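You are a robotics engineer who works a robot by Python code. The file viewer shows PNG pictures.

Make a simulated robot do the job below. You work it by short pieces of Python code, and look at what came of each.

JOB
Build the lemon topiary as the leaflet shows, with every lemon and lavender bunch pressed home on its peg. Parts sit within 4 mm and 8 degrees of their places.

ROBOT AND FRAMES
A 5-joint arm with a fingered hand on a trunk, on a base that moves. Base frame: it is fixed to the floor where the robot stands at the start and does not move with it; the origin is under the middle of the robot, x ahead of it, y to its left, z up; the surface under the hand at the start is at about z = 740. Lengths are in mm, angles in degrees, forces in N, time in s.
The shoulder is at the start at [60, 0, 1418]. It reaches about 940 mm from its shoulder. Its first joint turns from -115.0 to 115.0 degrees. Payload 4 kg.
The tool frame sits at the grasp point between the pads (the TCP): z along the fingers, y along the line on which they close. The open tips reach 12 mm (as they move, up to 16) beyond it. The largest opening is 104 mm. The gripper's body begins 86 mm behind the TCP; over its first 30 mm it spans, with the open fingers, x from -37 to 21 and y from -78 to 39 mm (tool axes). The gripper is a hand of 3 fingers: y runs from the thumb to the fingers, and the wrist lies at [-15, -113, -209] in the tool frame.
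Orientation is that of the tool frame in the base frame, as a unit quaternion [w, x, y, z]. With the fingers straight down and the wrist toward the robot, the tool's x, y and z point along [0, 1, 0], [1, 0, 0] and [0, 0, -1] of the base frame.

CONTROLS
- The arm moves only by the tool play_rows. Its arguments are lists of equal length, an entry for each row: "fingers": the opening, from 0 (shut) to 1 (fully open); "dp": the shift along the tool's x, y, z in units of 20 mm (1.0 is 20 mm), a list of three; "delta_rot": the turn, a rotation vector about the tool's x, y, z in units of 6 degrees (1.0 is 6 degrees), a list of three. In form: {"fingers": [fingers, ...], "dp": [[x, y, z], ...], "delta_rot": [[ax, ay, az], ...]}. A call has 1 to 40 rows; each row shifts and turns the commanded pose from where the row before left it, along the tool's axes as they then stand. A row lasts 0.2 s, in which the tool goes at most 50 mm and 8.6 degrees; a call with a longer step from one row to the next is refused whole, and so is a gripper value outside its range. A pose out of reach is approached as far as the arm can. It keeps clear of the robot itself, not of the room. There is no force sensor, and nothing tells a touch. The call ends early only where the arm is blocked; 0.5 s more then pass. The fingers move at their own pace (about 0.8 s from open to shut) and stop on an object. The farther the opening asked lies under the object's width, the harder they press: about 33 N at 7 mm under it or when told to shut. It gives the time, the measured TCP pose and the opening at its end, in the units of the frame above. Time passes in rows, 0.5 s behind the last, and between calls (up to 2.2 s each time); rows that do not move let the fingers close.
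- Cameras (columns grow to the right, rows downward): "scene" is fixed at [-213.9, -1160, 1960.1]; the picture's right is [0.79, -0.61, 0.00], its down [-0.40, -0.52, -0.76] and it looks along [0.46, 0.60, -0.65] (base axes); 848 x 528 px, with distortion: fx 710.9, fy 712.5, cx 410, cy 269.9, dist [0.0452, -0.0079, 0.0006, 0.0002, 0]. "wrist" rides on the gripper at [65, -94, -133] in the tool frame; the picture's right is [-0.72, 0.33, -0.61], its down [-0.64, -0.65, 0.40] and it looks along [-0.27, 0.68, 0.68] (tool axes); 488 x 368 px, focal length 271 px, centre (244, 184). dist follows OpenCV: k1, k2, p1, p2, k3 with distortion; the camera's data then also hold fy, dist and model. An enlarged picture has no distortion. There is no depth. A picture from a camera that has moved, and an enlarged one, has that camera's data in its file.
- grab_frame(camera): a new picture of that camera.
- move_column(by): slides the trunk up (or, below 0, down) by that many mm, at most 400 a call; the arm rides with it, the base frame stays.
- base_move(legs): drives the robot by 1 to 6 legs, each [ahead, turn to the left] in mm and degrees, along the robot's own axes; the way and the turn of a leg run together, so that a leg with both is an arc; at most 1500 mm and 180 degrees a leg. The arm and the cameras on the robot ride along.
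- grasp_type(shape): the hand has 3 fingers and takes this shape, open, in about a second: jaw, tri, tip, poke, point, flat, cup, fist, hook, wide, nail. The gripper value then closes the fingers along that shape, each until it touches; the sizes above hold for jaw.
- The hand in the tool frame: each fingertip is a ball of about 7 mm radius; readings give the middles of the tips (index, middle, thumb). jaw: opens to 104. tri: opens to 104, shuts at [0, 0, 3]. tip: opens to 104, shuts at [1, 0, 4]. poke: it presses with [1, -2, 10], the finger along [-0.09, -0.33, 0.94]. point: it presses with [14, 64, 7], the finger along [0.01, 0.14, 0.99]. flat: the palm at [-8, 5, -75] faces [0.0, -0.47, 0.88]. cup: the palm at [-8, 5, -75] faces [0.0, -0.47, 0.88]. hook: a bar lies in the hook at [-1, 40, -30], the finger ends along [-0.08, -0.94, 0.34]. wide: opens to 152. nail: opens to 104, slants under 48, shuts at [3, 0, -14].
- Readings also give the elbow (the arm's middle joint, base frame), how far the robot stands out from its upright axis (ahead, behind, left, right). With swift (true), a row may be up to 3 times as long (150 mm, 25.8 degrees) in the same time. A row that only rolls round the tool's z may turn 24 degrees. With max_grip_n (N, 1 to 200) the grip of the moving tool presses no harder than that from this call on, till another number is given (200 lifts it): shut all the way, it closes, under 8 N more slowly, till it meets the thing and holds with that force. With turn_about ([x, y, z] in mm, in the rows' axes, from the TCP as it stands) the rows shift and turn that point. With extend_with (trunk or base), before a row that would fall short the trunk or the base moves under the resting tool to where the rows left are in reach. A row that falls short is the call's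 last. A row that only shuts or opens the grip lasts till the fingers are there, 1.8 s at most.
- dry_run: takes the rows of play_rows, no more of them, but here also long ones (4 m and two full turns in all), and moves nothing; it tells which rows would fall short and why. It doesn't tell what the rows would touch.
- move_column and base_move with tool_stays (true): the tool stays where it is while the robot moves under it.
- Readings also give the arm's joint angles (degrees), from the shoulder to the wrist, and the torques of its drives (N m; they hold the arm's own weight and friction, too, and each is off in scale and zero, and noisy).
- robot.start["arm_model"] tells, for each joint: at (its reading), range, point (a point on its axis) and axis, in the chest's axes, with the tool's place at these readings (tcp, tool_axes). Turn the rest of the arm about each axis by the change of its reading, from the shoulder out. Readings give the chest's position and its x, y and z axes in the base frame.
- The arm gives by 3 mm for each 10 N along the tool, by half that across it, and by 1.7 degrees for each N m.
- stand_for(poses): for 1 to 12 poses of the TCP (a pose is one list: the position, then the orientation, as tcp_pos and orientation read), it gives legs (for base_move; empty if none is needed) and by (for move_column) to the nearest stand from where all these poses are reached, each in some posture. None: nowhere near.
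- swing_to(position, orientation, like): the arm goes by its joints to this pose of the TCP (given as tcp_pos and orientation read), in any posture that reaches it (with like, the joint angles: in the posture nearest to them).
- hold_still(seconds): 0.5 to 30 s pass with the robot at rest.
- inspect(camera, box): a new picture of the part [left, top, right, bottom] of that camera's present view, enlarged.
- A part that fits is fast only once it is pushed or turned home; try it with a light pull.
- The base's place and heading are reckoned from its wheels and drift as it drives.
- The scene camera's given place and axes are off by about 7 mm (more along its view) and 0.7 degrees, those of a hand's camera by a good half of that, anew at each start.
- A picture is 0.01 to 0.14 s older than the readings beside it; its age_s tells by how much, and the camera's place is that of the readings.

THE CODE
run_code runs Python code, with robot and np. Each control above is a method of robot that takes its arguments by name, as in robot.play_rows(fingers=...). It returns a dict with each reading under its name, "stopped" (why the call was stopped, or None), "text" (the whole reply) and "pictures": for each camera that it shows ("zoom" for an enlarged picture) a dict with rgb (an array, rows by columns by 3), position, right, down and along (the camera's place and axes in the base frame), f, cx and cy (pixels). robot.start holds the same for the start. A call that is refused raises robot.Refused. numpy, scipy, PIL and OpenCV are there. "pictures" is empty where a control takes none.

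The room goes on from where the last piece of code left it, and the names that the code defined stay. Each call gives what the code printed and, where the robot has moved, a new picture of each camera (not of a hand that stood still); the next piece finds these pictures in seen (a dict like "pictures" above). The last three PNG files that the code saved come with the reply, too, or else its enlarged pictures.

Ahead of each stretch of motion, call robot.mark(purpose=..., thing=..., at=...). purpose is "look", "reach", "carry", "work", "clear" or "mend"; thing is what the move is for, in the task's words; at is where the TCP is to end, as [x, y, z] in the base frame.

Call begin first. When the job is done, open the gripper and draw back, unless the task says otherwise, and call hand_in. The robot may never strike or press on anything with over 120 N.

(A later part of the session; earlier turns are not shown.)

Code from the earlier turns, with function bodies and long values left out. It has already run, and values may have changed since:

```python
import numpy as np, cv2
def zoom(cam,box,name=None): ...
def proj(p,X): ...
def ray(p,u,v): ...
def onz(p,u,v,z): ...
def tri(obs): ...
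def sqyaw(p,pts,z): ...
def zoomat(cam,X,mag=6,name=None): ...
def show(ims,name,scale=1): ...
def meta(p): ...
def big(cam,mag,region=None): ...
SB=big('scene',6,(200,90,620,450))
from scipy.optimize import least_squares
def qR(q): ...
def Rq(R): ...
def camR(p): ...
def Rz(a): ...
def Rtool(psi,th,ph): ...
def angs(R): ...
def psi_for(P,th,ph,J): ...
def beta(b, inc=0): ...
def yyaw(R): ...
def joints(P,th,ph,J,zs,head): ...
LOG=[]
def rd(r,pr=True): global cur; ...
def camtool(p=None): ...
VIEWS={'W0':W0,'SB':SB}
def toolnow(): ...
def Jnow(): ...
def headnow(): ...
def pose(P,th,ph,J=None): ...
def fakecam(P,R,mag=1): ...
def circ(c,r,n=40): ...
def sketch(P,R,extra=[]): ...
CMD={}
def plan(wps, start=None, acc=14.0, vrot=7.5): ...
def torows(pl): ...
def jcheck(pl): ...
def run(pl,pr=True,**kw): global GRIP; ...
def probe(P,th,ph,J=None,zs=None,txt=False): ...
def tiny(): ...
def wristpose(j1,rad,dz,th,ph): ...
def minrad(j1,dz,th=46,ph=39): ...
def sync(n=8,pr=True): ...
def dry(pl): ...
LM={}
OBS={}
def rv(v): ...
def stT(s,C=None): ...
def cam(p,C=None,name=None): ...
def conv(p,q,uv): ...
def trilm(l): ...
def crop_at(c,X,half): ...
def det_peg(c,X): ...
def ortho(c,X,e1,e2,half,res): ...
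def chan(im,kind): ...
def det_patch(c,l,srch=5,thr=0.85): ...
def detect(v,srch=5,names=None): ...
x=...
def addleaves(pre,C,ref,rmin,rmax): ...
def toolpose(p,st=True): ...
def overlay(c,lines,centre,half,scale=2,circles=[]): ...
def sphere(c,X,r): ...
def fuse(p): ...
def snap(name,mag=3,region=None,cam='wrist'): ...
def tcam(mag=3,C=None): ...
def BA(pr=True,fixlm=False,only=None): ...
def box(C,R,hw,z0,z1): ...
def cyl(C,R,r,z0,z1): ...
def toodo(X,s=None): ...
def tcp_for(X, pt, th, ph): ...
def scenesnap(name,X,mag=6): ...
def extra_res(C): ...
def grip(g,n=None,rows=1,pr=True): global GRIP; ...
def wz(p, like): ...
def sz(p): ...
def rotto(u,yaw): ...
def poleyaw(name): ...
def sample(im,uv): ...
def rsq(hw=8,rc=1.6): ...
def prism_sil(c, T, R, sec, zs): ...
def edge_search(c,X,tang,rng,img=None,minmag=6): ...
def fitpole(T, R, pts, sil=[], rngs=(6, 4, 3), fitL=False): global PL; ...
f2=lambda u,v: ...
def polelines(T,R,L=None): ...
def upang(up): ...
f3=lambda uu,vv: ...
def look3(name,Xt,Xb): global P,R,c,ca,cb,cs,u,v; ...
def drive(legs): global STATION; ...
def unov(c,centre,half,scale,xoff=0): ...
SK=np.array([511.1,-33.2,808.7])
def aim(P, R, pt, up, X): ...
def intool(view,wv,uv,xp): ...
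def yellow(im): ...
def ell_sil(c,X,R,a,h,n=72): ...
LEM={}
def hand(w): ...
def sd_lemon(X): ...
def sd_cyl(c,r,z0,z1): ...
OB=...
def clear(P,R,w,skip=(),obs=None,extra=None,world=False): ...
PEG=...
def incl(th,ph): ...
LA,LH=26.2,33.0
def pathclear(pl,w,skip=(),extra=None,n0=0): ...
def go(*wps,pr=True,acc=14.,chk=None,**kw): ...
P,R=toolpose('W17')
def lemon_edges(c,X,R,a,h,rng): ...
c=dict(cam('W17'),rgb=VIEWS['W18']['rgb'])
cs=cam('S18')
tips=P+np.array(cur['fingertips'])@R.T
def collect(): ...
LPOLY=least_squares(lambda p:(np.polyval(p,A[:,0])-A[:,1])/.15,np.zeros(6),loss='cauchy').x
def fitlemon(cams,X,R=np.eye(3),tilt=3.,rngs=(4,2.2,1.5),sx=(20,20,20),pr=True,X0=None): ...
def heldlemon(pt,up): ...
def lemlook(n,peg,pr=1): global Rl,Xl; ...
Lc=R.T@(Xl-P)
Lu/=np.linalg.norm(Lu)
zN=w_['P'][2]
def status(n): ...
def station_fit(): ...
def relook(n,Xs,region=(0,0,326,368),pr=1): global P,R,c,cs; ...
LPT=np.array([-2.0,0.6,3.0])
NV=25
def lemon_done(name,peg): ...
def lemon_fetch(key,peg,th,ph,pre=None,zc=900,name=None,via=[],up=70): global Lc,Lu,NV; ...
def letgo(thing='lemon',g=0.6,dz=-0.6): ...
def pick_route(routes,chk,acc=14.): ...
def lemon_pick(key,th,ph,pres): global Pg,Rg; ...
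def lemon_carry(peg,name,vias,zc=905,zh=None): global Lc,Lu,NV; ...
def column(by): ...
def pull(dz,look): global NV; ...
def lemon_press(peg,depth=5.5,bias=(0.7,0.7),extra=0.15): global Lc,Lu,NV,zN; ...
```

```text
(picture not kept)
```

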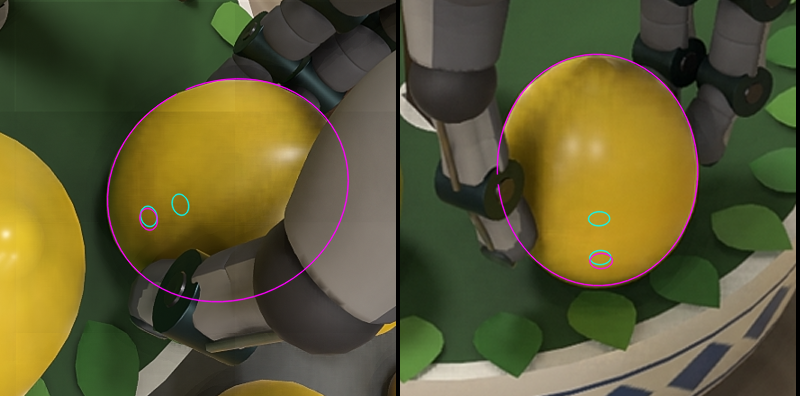

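```python
lemon_done(268,PEG[268])
def det_lemon(c,X):
    d=X-c['position'];z=d@c['along']
    if z<60: return
    uv=proj(c,X);H,W_=c['rgb'].shape[:2]
    if not(0<uv[0]<W_ and 0<uv[1]<H): return
    d=d/np.linalg.norm(d);e1=np.cross(d,[0,0.1,1]);e1/=np.linalg.norm(e1);e2=np.cross(d,e1);x=np.zeros(2)
    for rng in(3,1.5):
        o=lemon_edges(c,X+x[0]*e1+x[1]*e2,np.eye(3),LA,LH,rng)
        if o is None or o[2].sum()<40: return
        e,n,ok=o
        def res(x):
            Xs,_,q=ell_sil(c,X+x[0]*e1+x[1]*e2,np.eye(3),LA,LH);return (((e-proj(c,Xs))*n).sum(1)-np.polyval(LPOLY,q[:,2]))[ok]/.15
        s=least_squares(res,x,loss='cauchy');x=s.x
    if np.median(np.abs(s.fun))>1.3: return
    return tuple(proj(c,X+x[0]*e1+x[1]*e2))
def detect(v,srch=5,names=None):
    c=cam(v);n=0
    for l,L in LM.items():
        if L['type']=='man' or L.get('gone') or L.get('ref')==v or (names and not l.startswith(names)): continue
        o=det_peg(c,L['X']) if L['type']=='peg' else det_lemon(c,L['X']) if L['type']=='lemon' else det_patch(c,l,srch)
        if o: OBS[v,l]=(o[0],o[1],dict(peg=.5,leaf=.8,patch=.35,lemon=.8)[L['type']]);n+=1
        else: OBS.pop((v,l),None)
    return n
def lemon_done(name,peg):
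    OB['on%s'%name]=sd_lemon(peg+[0,0,31.3]);OB.pop('peg%s'%name,None);LM['on%s'%name]=dict(X=peg+[0,0,31.3],type='lemon')
    for l,L in LM.items():
        if L['type']=='peg' and np.linalg.norm(L['X']-peg-[0,0,7])<5: L['gone']=True
for a in(208,148,88,268): lemon_done(a,PEG[a])
P_,R_=toolpose('W29');cs_=cam('S29');S_,N_=hand(46)
show([overlay(cs_,[sphere(cs_,P_+R_@s[:3],s[3]) for s,n in zip(S_,N_) if n in('cam',)],P_+R_@np.array([40,-60,-100]),200,1.2)],'z1.png')
for th,ph in[(52,0),(48,8),(46,12),(43,18),(44,0),(40,10),(70,30),(66,40),(60,50)]:
    print(th,ph,round(incl(th,ph),1),[clear(*tcp_for(PEG[328]+[0,0,31.3+dz],LPT,th,ph),61,skip=['peg328','bowl'])[:2] for dz in(0,40)])
```

```text
52 0 -1.0 [[(7.1, 'on268', 'tdist'), (7.4, 'pole', 'wrist')], [(11.6, 'pole', 'wrist'), (15.0, 'polepeg', 'wrist')]]
48 8 -4.7 [[(8.5, 'on268', 'tdist'), (10.6, 'pole', 'cam')], [(14.3, 'pole', 'thenar'), (17.1, 'polepeg', 'cam')]]
46 12 -6.3 [[(9.4, 'on268', 'tdist'), (11.2, 'pole', 'cam')], [(15.1, 'pole', 'cam'), (17.7, 'polepeg', 'cam')]]
43 18 -8.3 [[(11.1, 'on268', 'tdist'), (12.3, 'pole', 'cam')], [(15.8, 'pole', 'cam'), (18.8, 'polepeg', 'cam')]]
44 0 -9.0 [[(3.6, 'on268', 'tdist'), (9.3, 'pole', 'palm')], [(9.4, 'pole', 'palm'), (15.8, 'polepeg', 'palm')]]
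40 10 -12.5 [[(6.6, 'on268', 'tdist'), (15.4, 'pole', 'thenar')], [(15.4, 'pole', 'thenar'), (23.1, 'polepeg', 'palm')]]
70 30 19.2 [[(13.2, 'pole', 'cam'), (15.1, 'polepeg', 'cam')], [(21.9, 'pole', 'tdist'), (34.8, 'polepeg', 'cam')]]
66 40 17.5 [[(9.9, 'pole', 'cam'), (11.4, 'polepeg', 'cam')], [(19.5, 'pole', 'tdist'), (32.5, 'polepeg', 'cam')]]
60 50 15.3 [[(4.1, 'pole', 'cam'), (6.1, 'polepeg', 'cam')], [(17.2, 'pole', 'tdist'), (26.9, 'polepeg', 'cam')]]
at 103 s; pictures: z1.png
```

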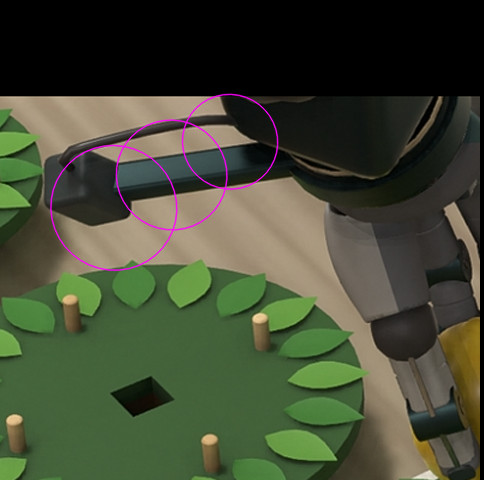

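```python
_hand0=hand
def hand(w):
    S,N=_hand0(w);m=N!='cam'
    E=np.array([(68,-101,-140,20),(52,-94,-143,9),(40,-88,-146,9),(28,-82,-149,9)],float)
    return np.vstack([S[m],E]),np.r_[N[m],['cam']*4]
letgo(dz=-0.7)
lemon_pick((1,2),48,8,[[dict(d=(0,-4,62),b=30,v=28)]])
lemon_carry(PEG[328],328,[[],[dict(P=(570,-180,915),b=60)]],zc=895,zh=912)
```

```text
route 0 [(6.4, 'on268', 'mtip', 0), (15.9, 'on208', 'tdist', 0), (20.4, 'tray', 'ttip', 40)]
t 107.9 rows 14 P [ 498.28 -376.59  780.38] err [-0.01 -1.28 -0.67] ang [-32.86  48.1    7.77] aerr [-0.13  0.1  -0.23] grip 64.6 tq [-0.59, -17.97, -3.21, -0.83, 0.04] 
t 109.6 grip 43.9 [[6.2, 27.0, 4.5], [-10.6, 28.9, 4.2], [-0.2, -30.9, 2.7]] None
route 0 [(11.9, 'pole', 'wrist', 44), (12.9, 'bowl', 'held', 45), (18.4, 'polepeg', 'wrist', 43)]
t 113.0 rows 15 P [576.07 -71.66 859.8 ] err [-0.87 -1.63 -0.49] ang [ 5.11 47.83  7.7 ] aerr [-0.17 -0.17 -0.3 ] grip 43.7 tq [-0.82, -18.44, -3.14, -0.85, 0.06] 
W34 13 marks; view [ 0.06  0.99  0.49 -0.02 -0.02 -0.  ] hand-cmd [-0.18  0.3   0.37]
lemon [579.91 -70.32 854.64] lean [2.02 4.32] bottom [578.78 -72.73 822.75] sd [1.79 2.49 2.52 0.63 0.86] [65] res 0.10
bottom-peg [ 1.32  1.83 14.05] centre-peg [ 2.45  4.24 45.94] in tool [0.13 2.57 6.29] [ 0.17  0.12 -0.98]
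at 113 s; pictures: scene, wrist, t.png, z1.png
```

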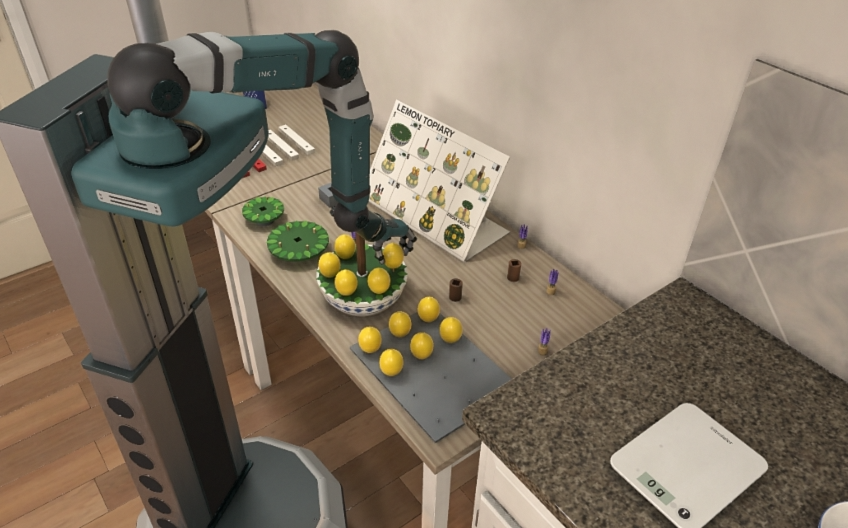

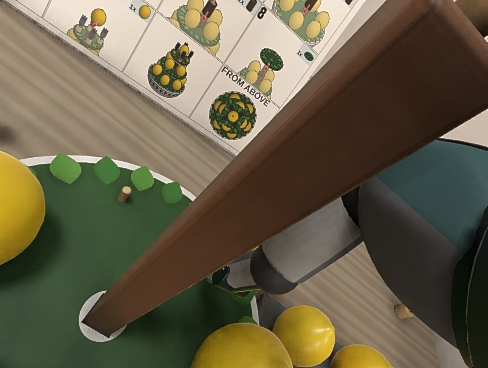

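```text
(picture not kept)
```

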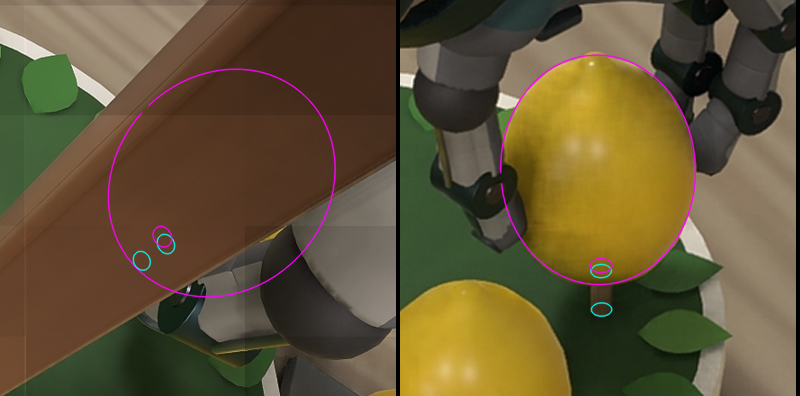

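```python
Lp=np.array([-2.8,0.6,2.5])
Xl,Rl=fitlemon([cs],P+R@Lp,rotto([0.012,0.012,1],0),tilt=0.7,sx=(.5,.5,.7))
print(Xl-PEG[328],R.T@(Xl-P))
im=VIEWS['W34']['rgb'];show([im[700:900,650:850]],'z1.png',2)
```

```text
lemon [577.59 -73.5  857.88] lean [1.16 3.59] bottom [576.94 -75.51 825.95] sd [0.25 0.35 0.36 0.5  0.49] [65] res 0.11
[ 0.13  1.06 49.18] [-2.77  0.59  2.59]
at 113 s; pictures: z1.png
```

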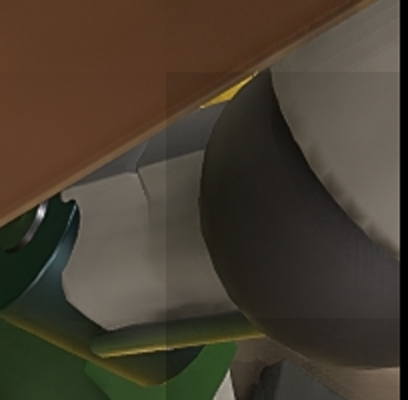

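```python
Rl=rotto(np.r_[np.radians([1.0,2.4]),1],0)
def lemlook(n,peg,pr=1):
    global Xl,Rl
    relook(n,peg+[0,0,40],pr=pr)
    Xl,Rl=fitlemon([c,cs],P+R@Lc,rotto(R@Lu,0),tilt=2.,sx=(1.5,1.5,1.5))
    B=Xl-32*Rl[:,2];print('centre-peg',Xl-peg,'in tool',R.T@(Xl-P))
    L=lambda c:[ell_sil(c,Xl,Rl,LA+.3,LH+.3)[0],(circ(peg+[0,0,14],2.8),(0,255,255)),(circ(peg,2.8),(0,255,255)),circ(B,3)]
    show([overlay(c,L(c),Xl-[0,0,10],220,.7),overlay(cs,L(cs),Xl-[0,0,10],132,1.16)],'z1.png')
lemon_press(PEG[328],extra=0.3)
```

```text
t 115.8 rows 13 P [576.49 -72.97 842.78] err [-0.37 -1.85 -0.34] ang [ 4.85 47.56  9.42] aerr [-0.18 -0.11 -0.31] grip 43.6 tq [-1.34, -18.36, -2.92, -0.7, 0.13] 
dtq [-0.52  0.08  0.22  0.15]
W35 11 marks; view [-0.4   0.6   0.57  0.04 -0.02  0.01] hand-cmd [-0.31 -0.06  0.2 ]
lemon [577.27 -74.73 840.02] lean [0.7  0.77] bottom [576.88 -75.16 808.03] sd [0.69 0.95 0.98 0.49 0.45] [58] res 0.07
centre-peg [-0.19 -0.17 31.32] in tool [-2.65  0.46  3.07]
at 116 s; pictures: scene, wrist, t.png, z1.png
```

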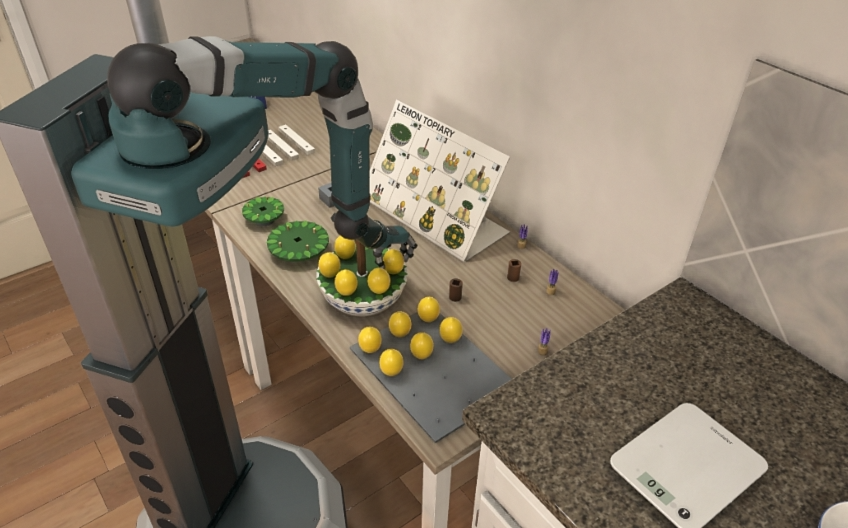

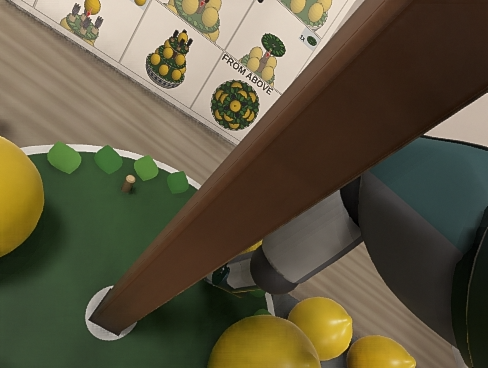

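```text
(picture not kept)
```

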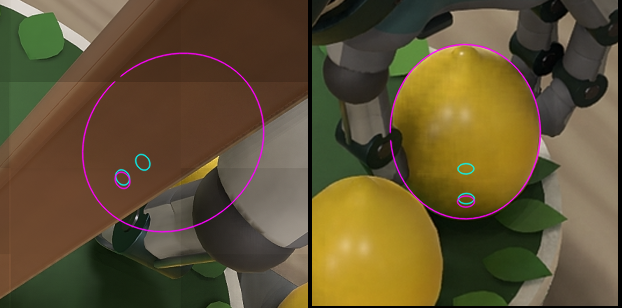

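```python
pull(1.1,('lemon',lemlook,PEG[328]))
```

```text
t 116.3 rows 2 P [576.44 -72.94 843.13] err [-0.42 -1.81 -1.09] ang [ 4.86 47.57  9.45] aerr [-0.15 -0.1  -0.27] grip 43.5 tq [-1.57, -20.56, -3.44, -1.11, 0.16] 
W36 10 marks; view [-0.35  0.52  0.5   0.05 -0.03 -0.01] hand-cmd [-0.22 -0.12 -0.65]
lemon [577.16 -74.85 840.17] lean [0.65 0.69] bottom [576.79 -75.24 808.17] sd [0.69 0.96 0.99 0.5  0.46] [59] res 0.08
centre-peg [-0.31 -0.29 31.47] in tool [-2.81  0.3   3.14]
at 116 s; pictures: scene, wrist, t.png, z1.png
```

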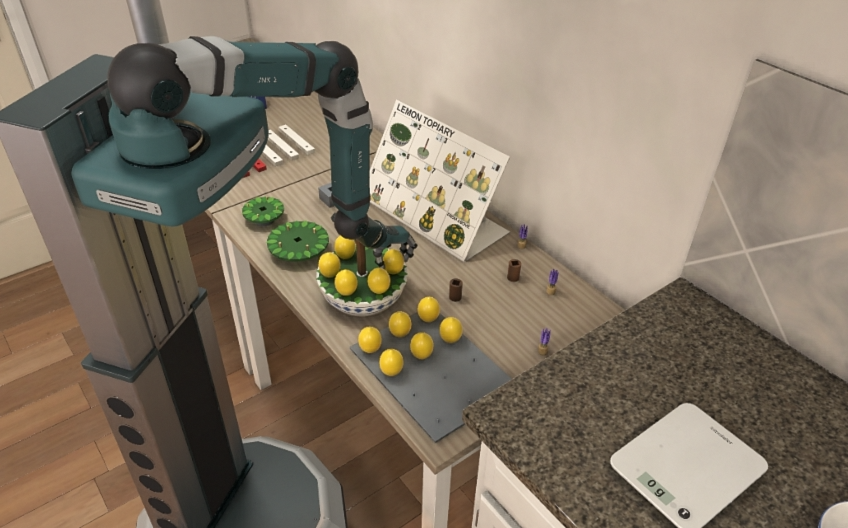

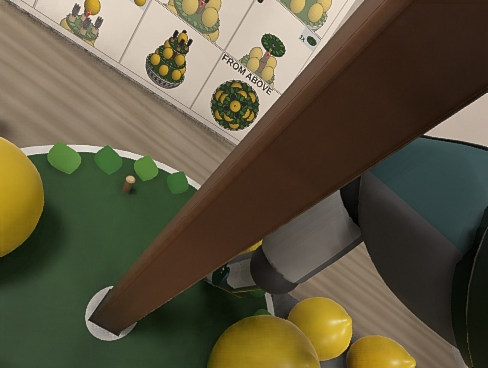

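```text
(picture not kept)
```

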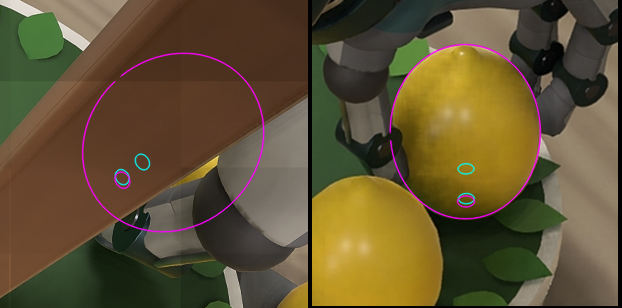

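```python
lemon_done(328,PEG[328])
for th,ph in[(76,0),(73,-18),(72,-25),(74,-10)]:
    print(th,ph,round(incl(th,ph),1),clear(*tcp_for(PEG[28]+[0,0,31.3],LPT,th,ph),61,skip=['peg28'])[:3],clear(*tcp_for(LEM[2,1],LPT,th,ph),64,skip=['lem21'])[:1])
letgo(dz=-0.9)
lemon_pick((2,1),74,-12,[[dict(d=(0,-5,66),b=30,v=28)],[dict(d=(0,-5,66),b=30,v=28),dict(P=(575,-170,905),b=40)]])
lemon_carry(PEG[28],28,[[dict(P=(605,-110,922),b=60)],[dict(P=(615,-100,925),b=60)]],zc=890,zh=920)
```

```text
76 0 23.0 [(5.6, 'bowl', 'mtip'), (18.5, 'pole', 'wrist'), (20.0, 'polepeg', 'wrist')] [(7.8, 'tray', 'itip')]
73 -18 20.7 [(6.3, 'bowl', 'itip'), (13.8, 'pole', 'wrist'), (14.7, 'polepeg', 'wrist')] [(8.5, 'tray', 'itip')]
72 -25 20.4 [(6.1, 'bowl', 'itip'), (11.9, 'pole', 'wrist'), (12.7, 'polepeg', 'wrist')] [(8.4, 'tray', 'itip')]
74 -10 21.2 [(6.3, 'bowl', 'itip'), (15.1, 'pole', 'wrist'), (16.3, 'polepeg', 'wrist')] [(8.6, 'tray', 'itip')]
route 0 [(5.8, 'on328', 'ttip', 0), (8.4, 'tray', 'itip', 35), (11.8, 'on268', 'tdist', 0)]
t 120.5 rows 13 P [ 583.92 -291.14  780.99] err [-0.48 -0.08  0.3 ] ang [-18.32  73.91 -12.01] aerr [-0.06 -0.09 -0.01] grip 64.8 tq [-1.13, -20.79, -5.39, -0.39, 0.05] 
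t 122.0 grip 44.5 [[6.2, 26.5, 4.3], [-11.1, 27.6, 4.1], [-0.2, -33.0, 3.4]] None
route 0 [(12.9, 'bowl', 'held', 44), (15.3, 'on328', 'held', 31), (21.7, 'pole', 'wrist', 44)]
t 125.5 rows 15 P [578.94   7.18 860.86] err [-0.49 -0.98  0.95] ang [ 15.28  74.07 -12.1 ] aerr [-0.14  0.07 -0.1 ] grip 43.6 tq [-0.95, -21.81, -4.64, -0.45, 0.04] 
W37 9 marks; view [ 0.73  0.28  0.53  0.01 -0.11  0.05] hand-cmd [ 0.47 -0.35  1.27]
lemon [579.29   2.79 856.89] lean [ 3.11 -0.98] bottom [577.56   3.34 824.94] sd [0.06 0.05 0.09 0.39 0.62] [37, 50] res 0.10
centre-peg [-0.91 -0.73 48.19] in tool [-2.82 -0.72  5.08]
at 125 s; pictures: scene, wrist, t.png, z1.png
```

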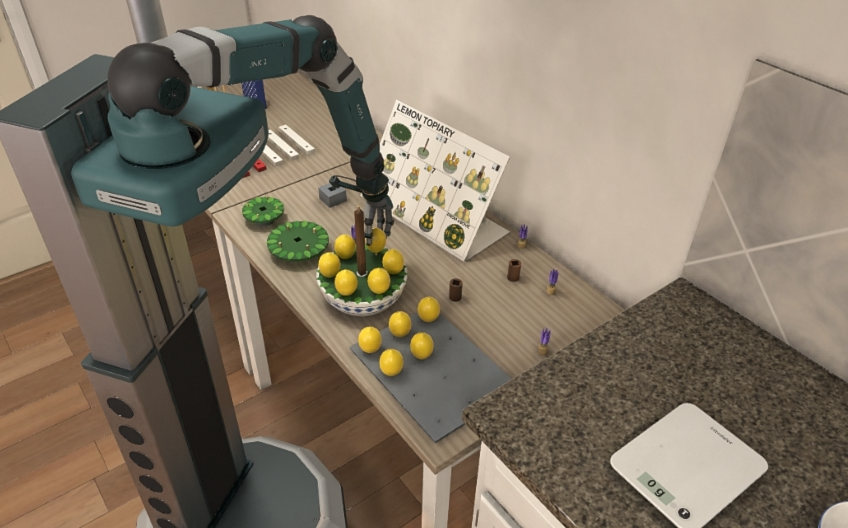

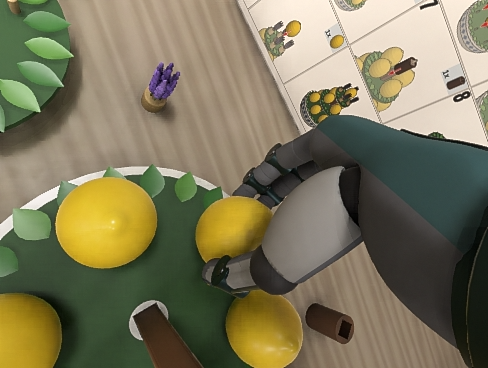

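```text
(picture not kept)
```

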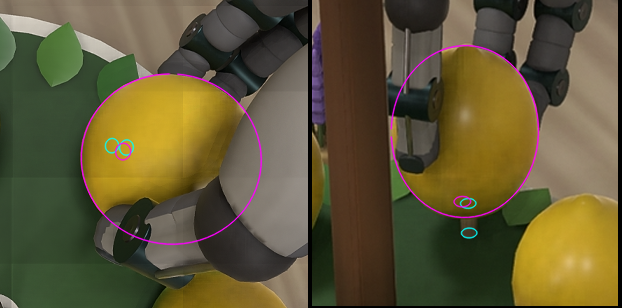

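```python
lemon_press(PEG[28],extra=0.2)
```

```text
t 129.8 rows 20 P [578.86   9.53 842.94] err [-0.97  0.5  -1.5 ] ang [ 16.05  72.7  -17.39] aerr [ 0.17  0.08 -0.11] grip 42.4 tq [-0.48, -20.77, -4.03, -0.16, -0.01] 
dtq [0.47 1.04 0.61 0.29]
W38 7 marks; view [ 0.65 -0.29  1.3   0.01 -0.18 -0.1 ] hand-cmd [0.3  0.19 0.02]
lemon [580.16   3.49 839.91] lean [0.93 0.65] bottom [579.64   3.12 807.92] sd [0.06 0.06 0.08 0.36 0.49] [37, 54] res 0.09
centre-peg [-0.04 -0.03 31.21] in tool [-3.29 -0.88  5.52]
at 130 s; pictures: scene, wrist, t.png, z1.png
```

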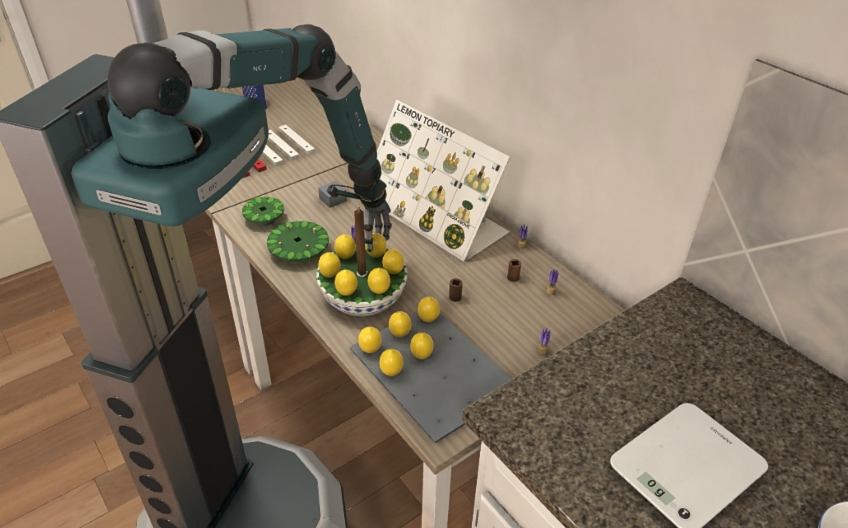

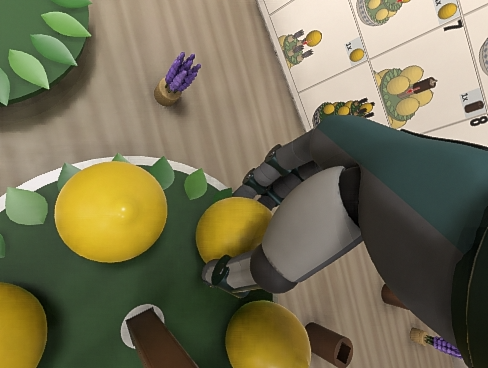

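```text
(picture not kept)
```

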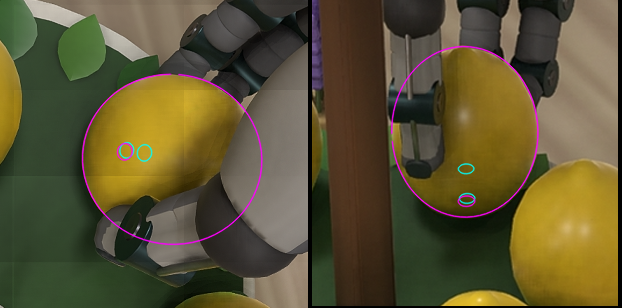

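```python
pull(0.9,('lemon',lemlook,PEG[28]))
```

```text
t 130.3 rows 2 P [578.64   9.46 843.18] err [-1.19  0.43 -2.16] ang [ 16.06  72.67 -17.39] aerr [ 0.19  0.05 -0.11] grip 42.2 tq [-0.37, -21.34, -3.91, -0.07, 0.0] 
W39 7 marks; view [ 0.69 -0.26  1.22 -0.01 -0.16 -0.09] hand-cmd [ 0.14  0.11 -0.76]
lemon [580.15   3.48 839.9 ] lean [0.87 0.32] bottom [579.66   3.31 807.91] sd [0.06 0.06 0.08 0.42 0.51] [37, 54] res 0.09
centre-peg [-0.06 -0.04 31.2 ] in tool [-3.29 -0.71  5.59]
at 130 s; pictures: scene, wrist, t.png, z1.png
```

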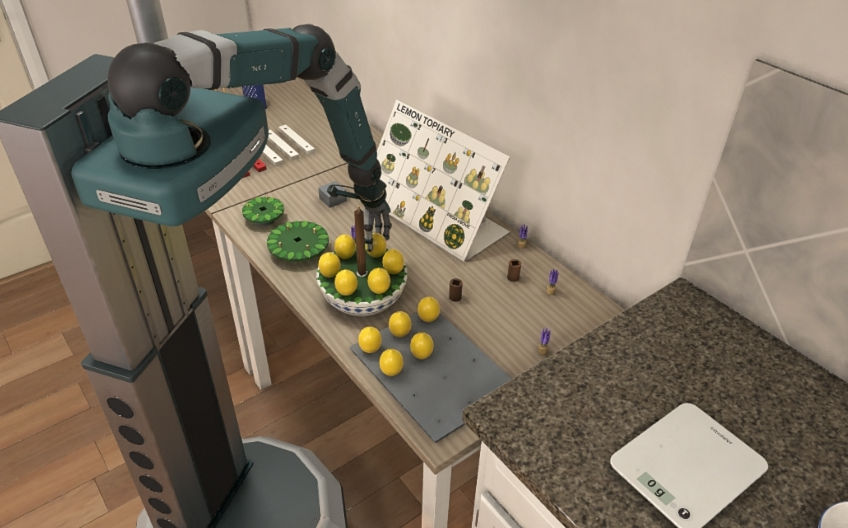

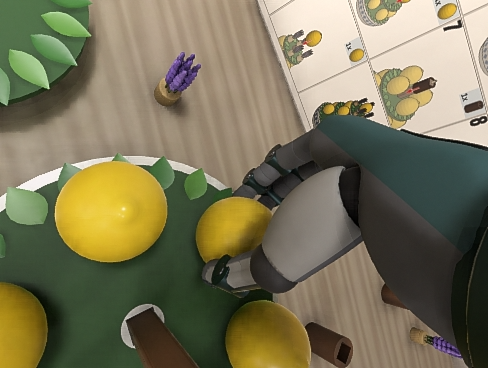

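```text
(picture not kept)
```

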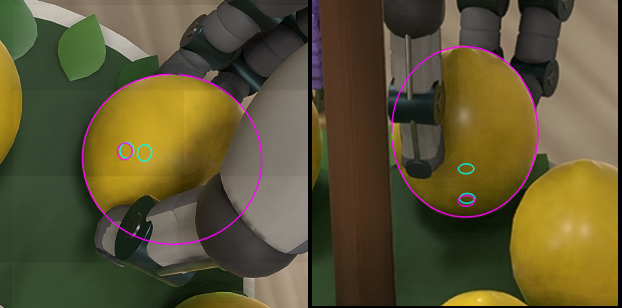

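```python
lemon_done(28,PEG[28])
def fitedges(model,x0,cams,sig,rngs=(1.6,1.0,.7),minmag=5,s_mm=.15):
    # model(x,c) -> (points, tangents); rngs in mm
    x=np.array(x0,float);x0=x.copy()
    for rng in rngs:
        E=[]
        for c in cams:
            X,T=model(x,c);px=c['f']/((X.mean(0)-c['position'])@c['along']);e,n,ok=edge_search(c,X,T,max(2,rng*px),minmag=minmag)
            if 'mask' in c: ok&=c['mask'](e)
            E.append((c,e,n/px,ok))
        res=lambda x:np.concatenate([((proj(c,model(x,c)[0])-e)*n).sum(1)[ok]/s_mm for c,e,n,ok in E]+[(x-x0)/sig])
        s=least_squares(res,x,loss='cauchy');x=s.x
    return x,np.sqrt(np.diag(np.linalg.inv(s.jac.T@s.jac))),[int(e[3].sum()) for e in E],np.median(np.abs(s.fun))*s_mm
def sqedge(hw,n=5):
    t=np.linspace(-.7,.7,n)*hw;Pq=[];Tq=[]
    for k in range(4):
        Rk=Rz(90*k);Pq.append(np.c_[np.full(n,hw),t,0*t]@Rk.T);Tq.append(np.tile(Rk[:,1],(n,1)))
    return np.vstack(Pq),np.vstack(Tq)
def cyl_edges(c,T,R,r,h,top=True,bottom=True,nt=24,zs=None):
    cl=R.T@(c['position']-T);a0=np.arctan2(cl[1],cl[0]);da=np.arccos(r/np.hypot(cl[0],cl[1]));Pq=[];Tq=[]
    def arc(a,z): Pq.append(np.c_[r*np.cos(a),r*np.sin(a),0*a+z]);Tq.append(np.c_[-np.sin(a),np.cos(a),0*a])
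    if top: arc(a0+np.arange(nt)*2*np.pi/nt,0)
    if bottom: arc(a0+np.linspace(-1.2,1.2,9),-h)
    z=-np.linspace(.15,.85,7)*h if zs is None else zs
    for s in(1,-1): Pq.append(np.c_[0*z+r*np.cos(a0+s*da),0*z+r*np.sin(a0+s*da),z]);Tq.append(np.tile([0,0,1.],(len(z),1)))
    return np.vstack(Pq),np.vstack(Tq)
def lean(lx,ly,yaw): return rv([-ly,lx,0])@Rz(yaw)
def sleeve_model(x,c):
    R=lean(x[4],x[5],x[3]);a,b=cyl_edges(c,x[:3],R,x[6],x[7]);p,t=sqedge(x[8])
    return x[:3]+np.vstack([a,p])@R.T,np.vstack([b,t])@R.T
def sleeve_lines(x): R=lean(x[4],x[5],x[3]);return cyl(x[:3],R,x[6],0,-x[7])+[box(x[:3],R,x[8],0,0)[0]]
BA(pr=0,only=['SB','S2','S5','S10','W0','W2','W3','W4','W5','W10','W11']) if False else None
SL={}
for n,yaw,vs in[('sl1',38,['SB','W2','W37']),('sl2',-32.5,['SB','W2'])]:
    cams=[cam(v) for v in vs]
    o=fitedges(sleeve_model,np.r_[LM[n]['X'],yaw,0,0,15.5,50,9],cams,np.array([3,3,3,5,.01,.01,1,2,1]));SL[n]=o[0];print(n,*o)
ims=[overlay(cam(v),sleeve_lines(SL[n]),SL[n][:3]-[0,0,20],h,150/h) for n,v,h in[('sl1','SB',90),('sl1','W2',60),('sl2','SB',90),('sl2','W2',50)]]
sp=scenesnap('Spole',np.array([511,-33,930.]));cs=cam('Spole')
Tp=np.array([511.1,-33.2,1010.5]);Rp=Rz(-2)
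ims.append(overlay(cs,polelines(Tp,Rp),Tp-[0,0,10],50,3))
show(ims,'z1.png')
```

```text
sl1 [ 690.84 -183.47  788.35   35.61    0.     -0.     15.93   50.06    9.03] [0.04 0.03 0.04 0.45 0.01 0.01 0.03 0.09 0.04] [67, 66, 13] 0.04683797405019623
sl2 [ 860.29 -215.84  788.26  -31.22    0.     -0.     15.91   50.03    9.01] [0.05 0.03 0.04 0.52 0.01 0.01 0.03 0.11 0.04] [67, 67] 0.05356813027098911
at 130 s; pictures: z1.png
```

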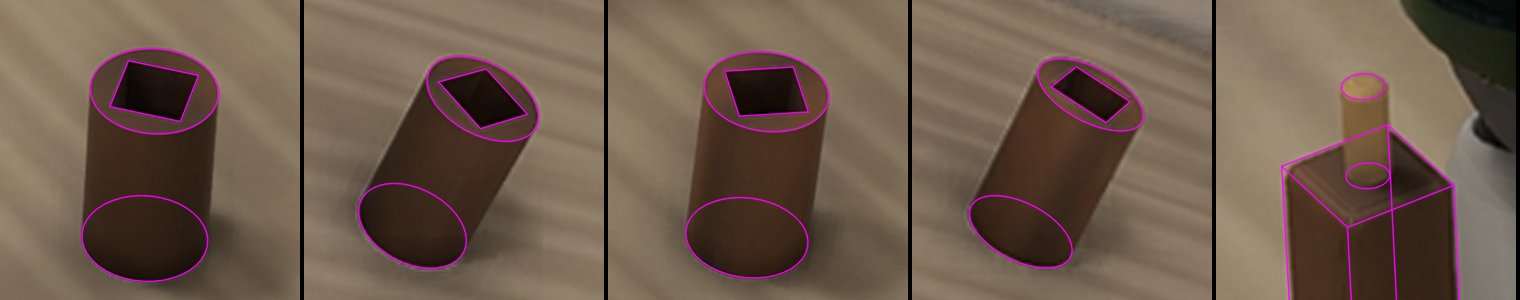

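```python
for n in SL: OB[n]=sd_cyl(SL[n][:3],16,738,789)
LAV={}
cS=cam('SB')
for n,X in dict(lv1=(985,-125),lv2=(910,-303),lv3=(742,-440),lv4=(604,140)).items():
    uv=dict(lv1=(522,244),lv2=(551,290),lv3=(543,350),lv4=(355,247))[n]
    X=onz(cS,*conv(robot.start['pictures']['scene'],SB,uv),739);LAV[n]=X;OB[n]=sd_cyl(X,17,738,815);print(n,X)
e=np.array([np.cos(np.radians(headnow())),np.sin(np.radians(headnow()))])
def tcpJ(X,pt,th,ph,J):
    P=np.array(X,float)
    for i in range(5): P,R=pose(P,th,ph,J);P=X-R@np.asarray(pt,float)
    return pose(P,th,ph,J)
SPT=np.array([-2.0,0.5,3.5])
for b in(28,32,36,42):
    th,ph=beta(b);Pq,Rq_=tcpJ(SL['sl2'][:3]-[0,0,15],SPT,th,ph,Jnow());p1=angs(Rq_)[0]
    for d in range(0,200,5):
        Pq2,Rq2=tcpJ(SK+[0,0,35],SPT,th,ph,Jnow()+d*e)
        if angs(Rq2)[0]-p1>=29.2: break
    print(b,'pick',p1.round(1),clear(Pq,Rq_,48,skip=['sl2'])[:2],'d',d,joints(Pq,th,ph,Jnow(),1240,headnow()).round())
    for h in(0,10,20,100): print('   ',h,clear(Pq2+[0,0,h],Rq2,42,skip=['bowl'])[:3])
```

```text
lv1 [ 975.97 -128.34  739.  ]
lv2 [ 904.72 -309.06  739.  ]
lv3 [ 740.   -444.88  739.  ]
lv4 [598.66 135.07 739.  ]
28 pick -8.5 [(17.5, 'lv2', 'mmid'), (20.6, 'table', 'mtip')] d 95 [-48.  96.  37.   2.  41. 682.]
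    0 [(-2.2, 'on328', 'mmid'), (10.1, 'pole', 'ttip'), (11.9, 'on208', 'tmid')]
    10 [(3.1, 'on328', 'mmid'), (10.1, 'pole', 'ttip'), (17.0, 'on208', 'tdist')]
    20 [(8.7, 'on328', 'mdist'), (10.1, 'pole', 'ttip'), (22.4, 'on148', 'ttip')]
    100 [(10.1, 'pole', 'ttip'), (23.6, 'polepeg', 'palm'), (49.0, 'tray', 'wrist')]
32 pick -8.6 [(18.0, 'lv2', 'mmid'), (20.1, 'table', 'mtip')] d 95 [-48.  95.  40.  -3.  46. 678.]
    0 [(-2.1, 'on328', 'mmid'), (10.1, 'pole', 'ttip'), (11.4, 'on208', 'tmid')]
    10 [(2.7, 'on328', 'mmid'), (10.1, 'pole', 'ttip'), (17.1, 'on208', 'tmid')]
    20 [(8.1, 'on328', 'mdist'), (10.1, 'pole', 'ttip'), (21.8, 'on148', 'ttip')]
    100 [(10.1, 'pole', 'ttip'), (27.0, 'polepeg', 'iprox'), (49.0, 'tray', 'wrist')]
36 pick -8.7 [(19.3, 'lv2', 'mmid'), (19.6, 'table', 'mtip')] d 95 [-48.  95.  43.  -7.  50. 674.]
    0 [(-1.4, 'on328', 'mmid'), (9.9, 'on208', 'tmid'), (10.0, 'pole', 'ttip')]
    10 [(2.8, 'on328', 'mmid'), (10.0, 'pole', 'ttip'), (16.2, 'on208', 'tmid')]
    20 [(7.8, 'on328', 'mdist'), (10.0, 'pole', 'ttip'), (21.3, 'on148', 'ttip')]
    100 [(10.0, 'pole', 'ttip'), (30.3, 'polepeg', 'iprox'), (49.0, 'tray', 'wrist')]
42 pick -8.8 [(18.9, 'table', 'mtip'), (21.4, 'lv2', 'imid')] d 95 [-48.  95.  45. -14.  56. 669.]
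    0 [(-0.2, 'on328', 'mmid'), (6.9, 'on268', 'mprox'), (7.0, 'on208', 'tmid')]
    10 [(3.4, 'on328', 'mmid'), (10.0, 'pole', 'ttip'), (14.0, 'on208', 'tmid')]
    20 [(7.8, 'on328', 'mdist'), (10.0, 'pole', 'ttip'), (20.8, 'on148', 'ttip')]
    100 [(10.0, 'pole', 'ttip'), (33.8, 'polepeg', 'tmid'), (49.0, 'tray', 'wrist')]
at 130 s; pictures: none, as the robot has not moved
```

```python
def column(by,stay=False):
    r=rd(robot.move_column(by=by,tool_stays=stay) if stay else robot.move_column(by=by),False);sync(4,False)
    print('t',cur['t'],'chest',cur['chest position'],'cmd',CMD['P'],angs(CMD['R']),r['stopped'],cur['grip_width'],[l for l in r['text'].split('\n') if l.split(':')[0] not in cur and not l.startswith('at ')])
th30,ph30=beta(30)
letgo(dz=-1.3)
robot.mark(purpose='clear',thing='lemon',at=[690,-110,935])
go(dict(d=(3,-3,70),b=30,v=28),dict(P=(700,-120,935),th=56,ph=20,g=0.46),chk=dict(w=62,min=2))
robot.mark(purpose='reach',thing='sleeve',at=[700,-120,935])
column(-235,True)
Pg,Rg=tcp_for(SL['sl2'][:3]-[0,0,14],SPT,th30,ph30);Pg=Pg+[0,0.8,0]
robot.mark(purpose='reach',thing='sleeve',at=Pg.tolist())
go(dict(P=Pg+[-5,-8,70],th=th30,ph=ph30,b=35),dict(P=Pg,v=18),chk=dict(w=48,skip=['sl2'],min=5))
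NV+=1;relook(NV,SL['sl2'][:3],region=(0,0,326,368))
x=SL['sl2'];tips=P+np.array(cur['fingertips'])@R.T;print(R.T@(x[:3]-[0,0,14]-P))
show([overlay(c,sleeve_lines(x)+[sphere(c,t,7) for t in tips],x[:3]-[0,0,20],190,1.2),overlay(cs,sleeve_lines(x)+[sphere(cs,t,7) for t in tips],x[:3]-[0,0,10],114,2)],'z1.png')
```

```text
clear [(4.4, 'on28', 'itip', 1), (15.4, 'bowl', 'itip', 0), (17.4, 'pole', 'wrist', 0)] of 41
t 134.1 rows 12 P [ 699.42 -120.18  935.51] err [-0.58 -0.18  0.51] ang [-1.04 56.05 19.87] aerr [ 0.    0.05 -0.13] grip 47.4 tq [-0.5, -22.04, -5.09, -0.75, 0.13] 
t 136.3 chest [55.9, -84.3, 1466.8] cmd [ 699.28 -119.16  936.4 ] [-0.98 56.02 20.03] None 47.4 []
clear [(19.1, 'lv2', 'mmid', 28), (21.3, 'table', 'mtip', 30), (49.0, 'tray', 'wrist', 0)] of 31
Traceback (most recent call last):
  File "code82", line 13, in <module>
    go(dict(P=Pg+[-5,-8,70],th=th30,ph=ph30,b=35),dict(P=Pg,v=18),chk=dict(w=48,skip=['sl2'],min=5))
    ~~^^^^^^^^^^^^^^^^^^^^^^^^^^^^^^^^^^^^^^^^^^^^^^^^^^^^^^^^^^^^^^^^^^^^^^^^^^^^^^^^^^^^^^^^^^^^^^
  File "code50", line 16, in go
    if not tx.startswith('every'): raise Exception('dry run: '+tx)
                                   ^^^^^^^^^^^^^^^^^^^^^^^^^^^^^^^
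Exception: dry run: would fall short: row 5, 6, 7, 8, 9, 10, 11 (row 5: the arm is stretched; short by 18.0 mm and 3.0 degrees; the last pose is in reach with the trunk moved by -200.0 mm; with extend_with the robot looks for a place from which the rows are in reach)
at 136 s; pictures: scene, wrist
```

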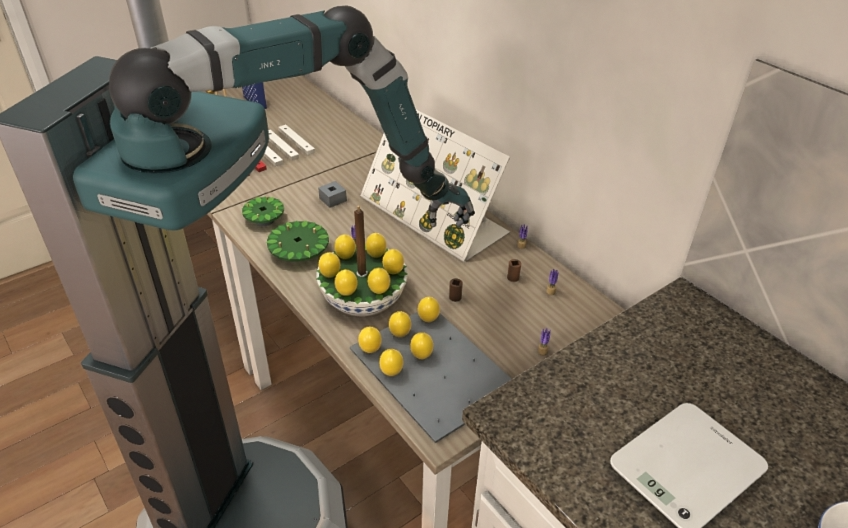

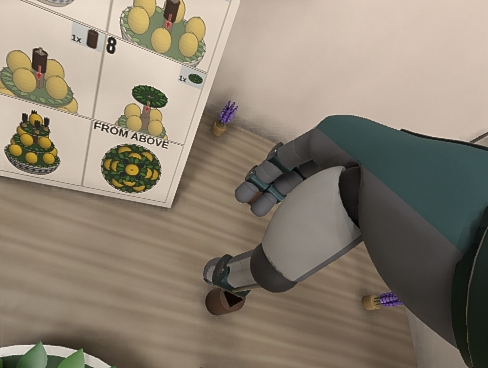

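```python
print(LOG[-1])
Pg,Rg=tcp_for(SL['sl2'][:3]-[0,0,14],SPT,th30,ph30);Pg=Pg+[0,0.8,0]
robot.mark(purpose='reach',thing='sleeve',at=Pg.tolist())
go(dict(P=Pg+[-2,-3,220+40],th=th30,ph=ph30),chk=dict(w=48,min=5))
column(-220)
go(dict(P=Pg,v=16),chk=dict(w=48,skip=['sl2'],min=5))
NV+=1;relook(NV,SL['sl2'][:3],region=(0,0,326,368))
x=SL['sl2'];tips=P+np.array(cur['fingertips'])@R.T;print(R.T@(x[:3]-[0,0,14]-P))
show([overlay(c,sleeve_lines(x)+[sphere(c,t,7) for t in tips],x[:3]-[0,0,20],190,1.2),overlay(cs,sleeve_lines(x)+[sphere(cs,t,7) for t in tips],x[:3]-[0,0,10],114,2)],'z1.png')
```

```text
{'stopped': None, 't': 136.3, 'tcp_pos': [699.5, -119.4, 936.9], 'orientation': [-0.089, 0.802, 0.589, 0.054], 'grip_width': 47.4, 'shape': 'jaw', 'fingertips': [[6.2, 30.4, 3.9], [-10.8, 31.0, 4.1], [0.5, -31.8, 3.9]], 'joint angles': [-55.7, 83.9, 0.0, 75.3, 0.0, -13.2, 20.0], 'joint torques': [-1.11, -22.13, 0.93, -5.58, 0.1, -0.66, 0.05], 'elbow': [429.0, -141.9, 1467.0], 'out of reach, approached as far as the arm can': 'row 1', 'trunk travel left (down, up)': [-980.0, 10.0], 'robot x, y, heading': [51.7, -85.6, -56.8], 'stands out': [451.0, 286.0, 563.0, 326.0], 'chest position': [55.9, -84.3, 1466.8], 'chest axes': [[0.5497, -0.8353, 0.0], [0.8353, 0.5497, -0.0003], [0.0002, 0.0001, 1.0]]}
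clear [(49.0, 'tray', 'wrist', 0), (106.1, 'wall', 'idist', 23), (107.5, 'on328', 'ttip', 0)] of 24
t 138.5 rows 8 P [ 857.62 -215.74 1040.08] err [-0.09  0.65  1.79] ang [-8.76 43.75 43.71] aerr [-0.05 -0.01 -0.1 ] grip 47.4 tq [-0.87, -25.12, -7.56, -0.91, 0.0] 
t 141.7 chest [55.2, -86.3, 1246.6] cmd [ 858.08 -216.53  819.98] [-8.64 43.75 43.85] None 47.4 []
clear [(19.1, 'lv2', 'mmid', 3), (21.3, 'table', 'mtip', 4), (49.0, 'tray', 'wrist', 0)] of 5
t 142.8 rows 4 P [ 859.15 -213.63  778.63] err [-0.57 -0.24  0.34] ang [-8.57 43.88 43.84] aerr [-0.26  0.12 -0.01] grip 47.4 tq [-0.64, -24.92, -7.68, -0.89, 0.07] 
W40 0 marks; view None hand-cmd [-0.39 -0.47  0.18]
[-2.09  1.09  3.65]
at 143 s; pictures: scene, wrist, t.png, z1.png
```

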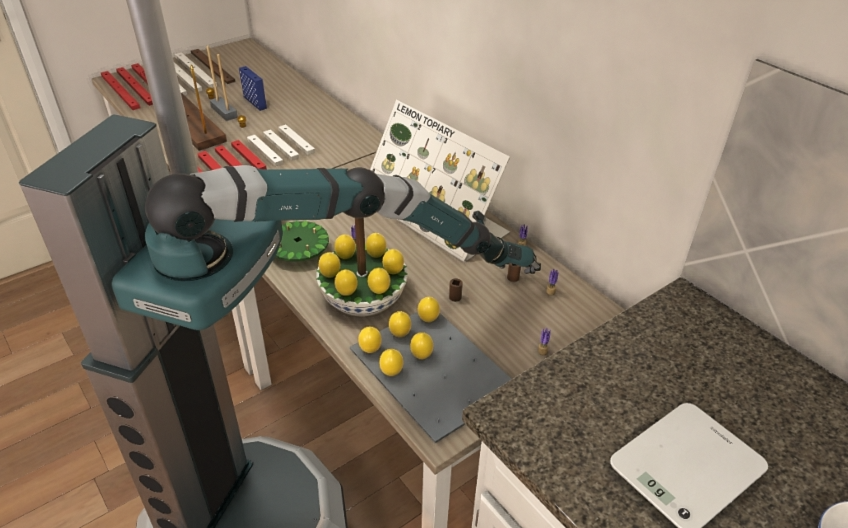

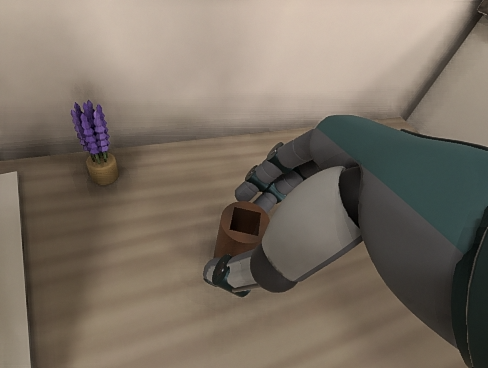

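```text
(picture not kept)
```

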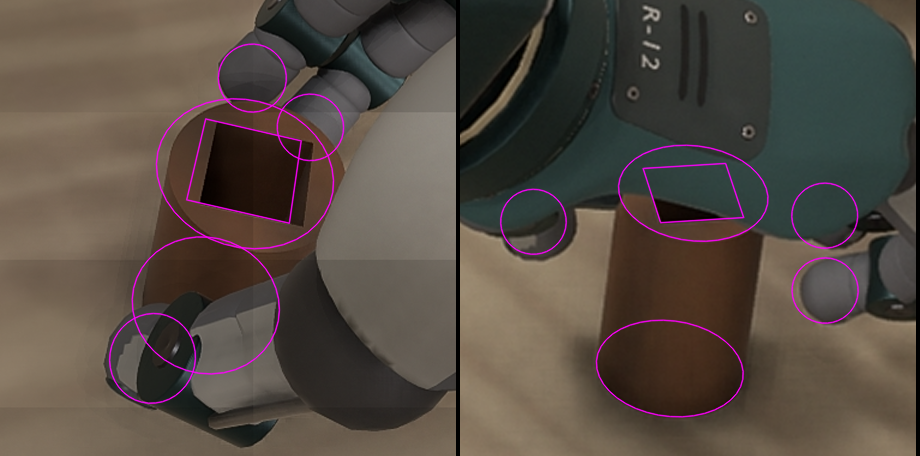

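```python
STD=set(LOG[0])|{'Pm','Rm'}
def rd(r,pr=False):
    global cur
    cur={k:v for k,v in r.items() if k not in('pictures','text')};LOG.append(cur)
    ex={k:v for k,v in cur.items() if k not in STD}
    if ex or cur['stopped']: print('!!',ex,cur['stopped'])
    return r
def yellowless(c): return c
def handmaskfn(c,P,R,w,parts=('thenar','tmid','tdist','ttip','palm'),grow=1.):
    S,N=hand(w);m=np.zeros(c['rgb'].shape[:2],np.uint8)
    for s,n in zip(S,N):
        if n in parts:
            X=P+R@s[:3]
            if (X-c['position'])@c['along']>s[3]+grow+5: cv2.fillConvexPoly(m,np.int32(proj(c,sphere(c,X,s[3]+grow)).clip(-5000,5000)),1)
    return lambda e:m[e[:,1].clip(0,m.shape[0]-1).astype(int),e[:,0].clip(0,m.shape[1]-1).astype(int)]==0
c['mask']=handmaskfn(c,P,R,47)
def sleeve_top(x,c):
    R=lean(x[4],x[5],x[3]);a,b=cyl_edges(c,x[:3],R,x[6],x[7],bottom=False,nt=32,zs=-np.linspace(4,30,8));p,t=sqedge(x[8],7)
    return x[:3]+np.vstack([a,p])@R.T,np.vstack([b,t])@R.T
x0=SL['sl2'].copy();x0[:3]+=-2.2*R[:,0]*[1,1,0]
o=fitedges(sleeve_top,x0,[c],np.array([3,3,.7,3,.01,.01,.01,.01,.01]));print(o);xs=o[0]
print('in tool',R.T@(xs[:3]-[0,0,14]-P))
w_=aim(P,R,SPT,None,xs[:3]-[0,0,14]);print(w_['P']-CMD['P'])
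go(dict(w_,v=5));grip(0,8,rows=2)
NV+=1;relook(NV,SL['sl2'][:3]);c['mask']=handmaskfn(c,P,R,25)
o=fitedges(sleeve_top,xs,[c],np.array([3,3,.7,8,2,2,.01,.01,.01]),rngs=(2.5,1.5,1,.7));print(o);xs=o[0];print('in tool',R.T@(xs[:3]-[0,0,14]-P))
show([overlay(c,sleeve_lines(xs),xs[:3]-[0,0,20],150,1.2),overlay(cs,sleeve_lines(xs),xs[:3]-[0,0,10],100,1.8)],'z1.png')
```

```text
(array([ 858.43, -217.3 ,  789.39,  -30.88,   -0.  ,   -0.  ,   15.91,   50.03,    9.01]), array([0.16, 0.11, 0.26, 0.42, 0.01, 0.01, 0.01, 0.01, 0.01]), [63], np.float64(0.012585557785269364))
in tool [-3.54  0.69  1.52]
[-1.41 -1.85  0.95]
!! {"joints allow a turn about the tool's z of": [0.0, 0.0]} None
t 143.9 rows 1 P [ 858.16 -213.85  779.39] err [-0.14  1.39  0.15] ang [-8.59 43.71 43.8 ] aerr [-0.13 -0.04 -0.04] grip 47.4 tq [-1.23, -24.32, -7.93, -0.9, 0.07] 
!! {"joints allow a turn about the tool's z of": [0.0, 0.0]} None
t 145.5 grip 25.9 [[5.9, 18.8, 4.4], [-10.9, 20.6, 3.9], [-0.2, -21.1, 2.8]] None
W41 0 marks; view None hand-cmd [0.23 0.92 0.05]
(array([ 859.46, -217.6 ,  789.58,  -29.69,   -0.22,   -1.39,   15.91,   50.03,    9.01]), array([0.21, 0.15, 0.35, 0.43, 0.33, 0.2 , 0.01, 0.01, 0.01]), [60], np.float64(0.011793425738284133))
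in tool [-2.76  1.95  2.69]
at 146 s; pictures: scene, wrist, t.png, z1.png
```

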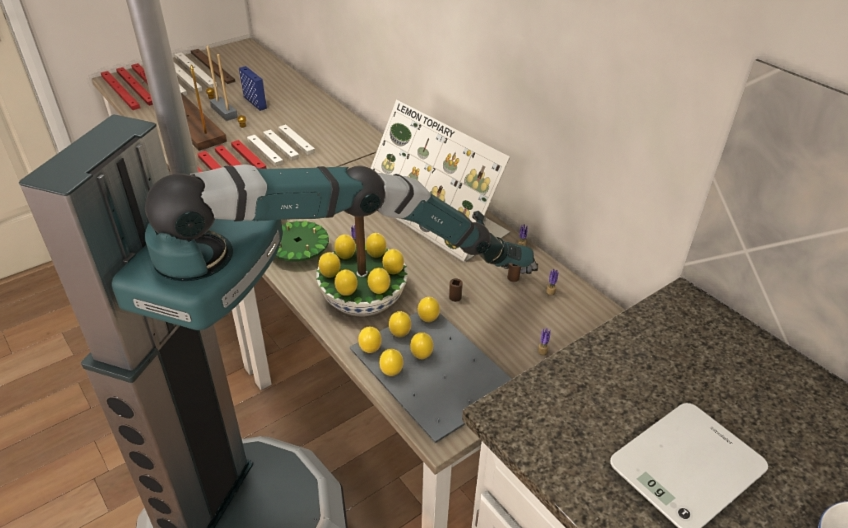

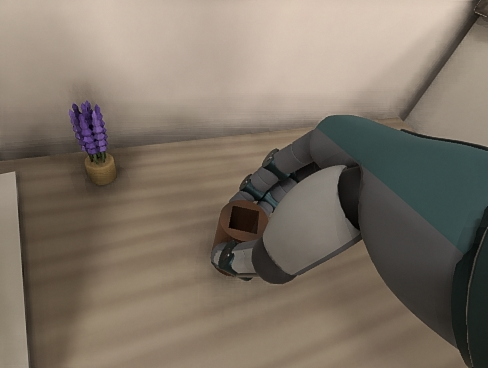

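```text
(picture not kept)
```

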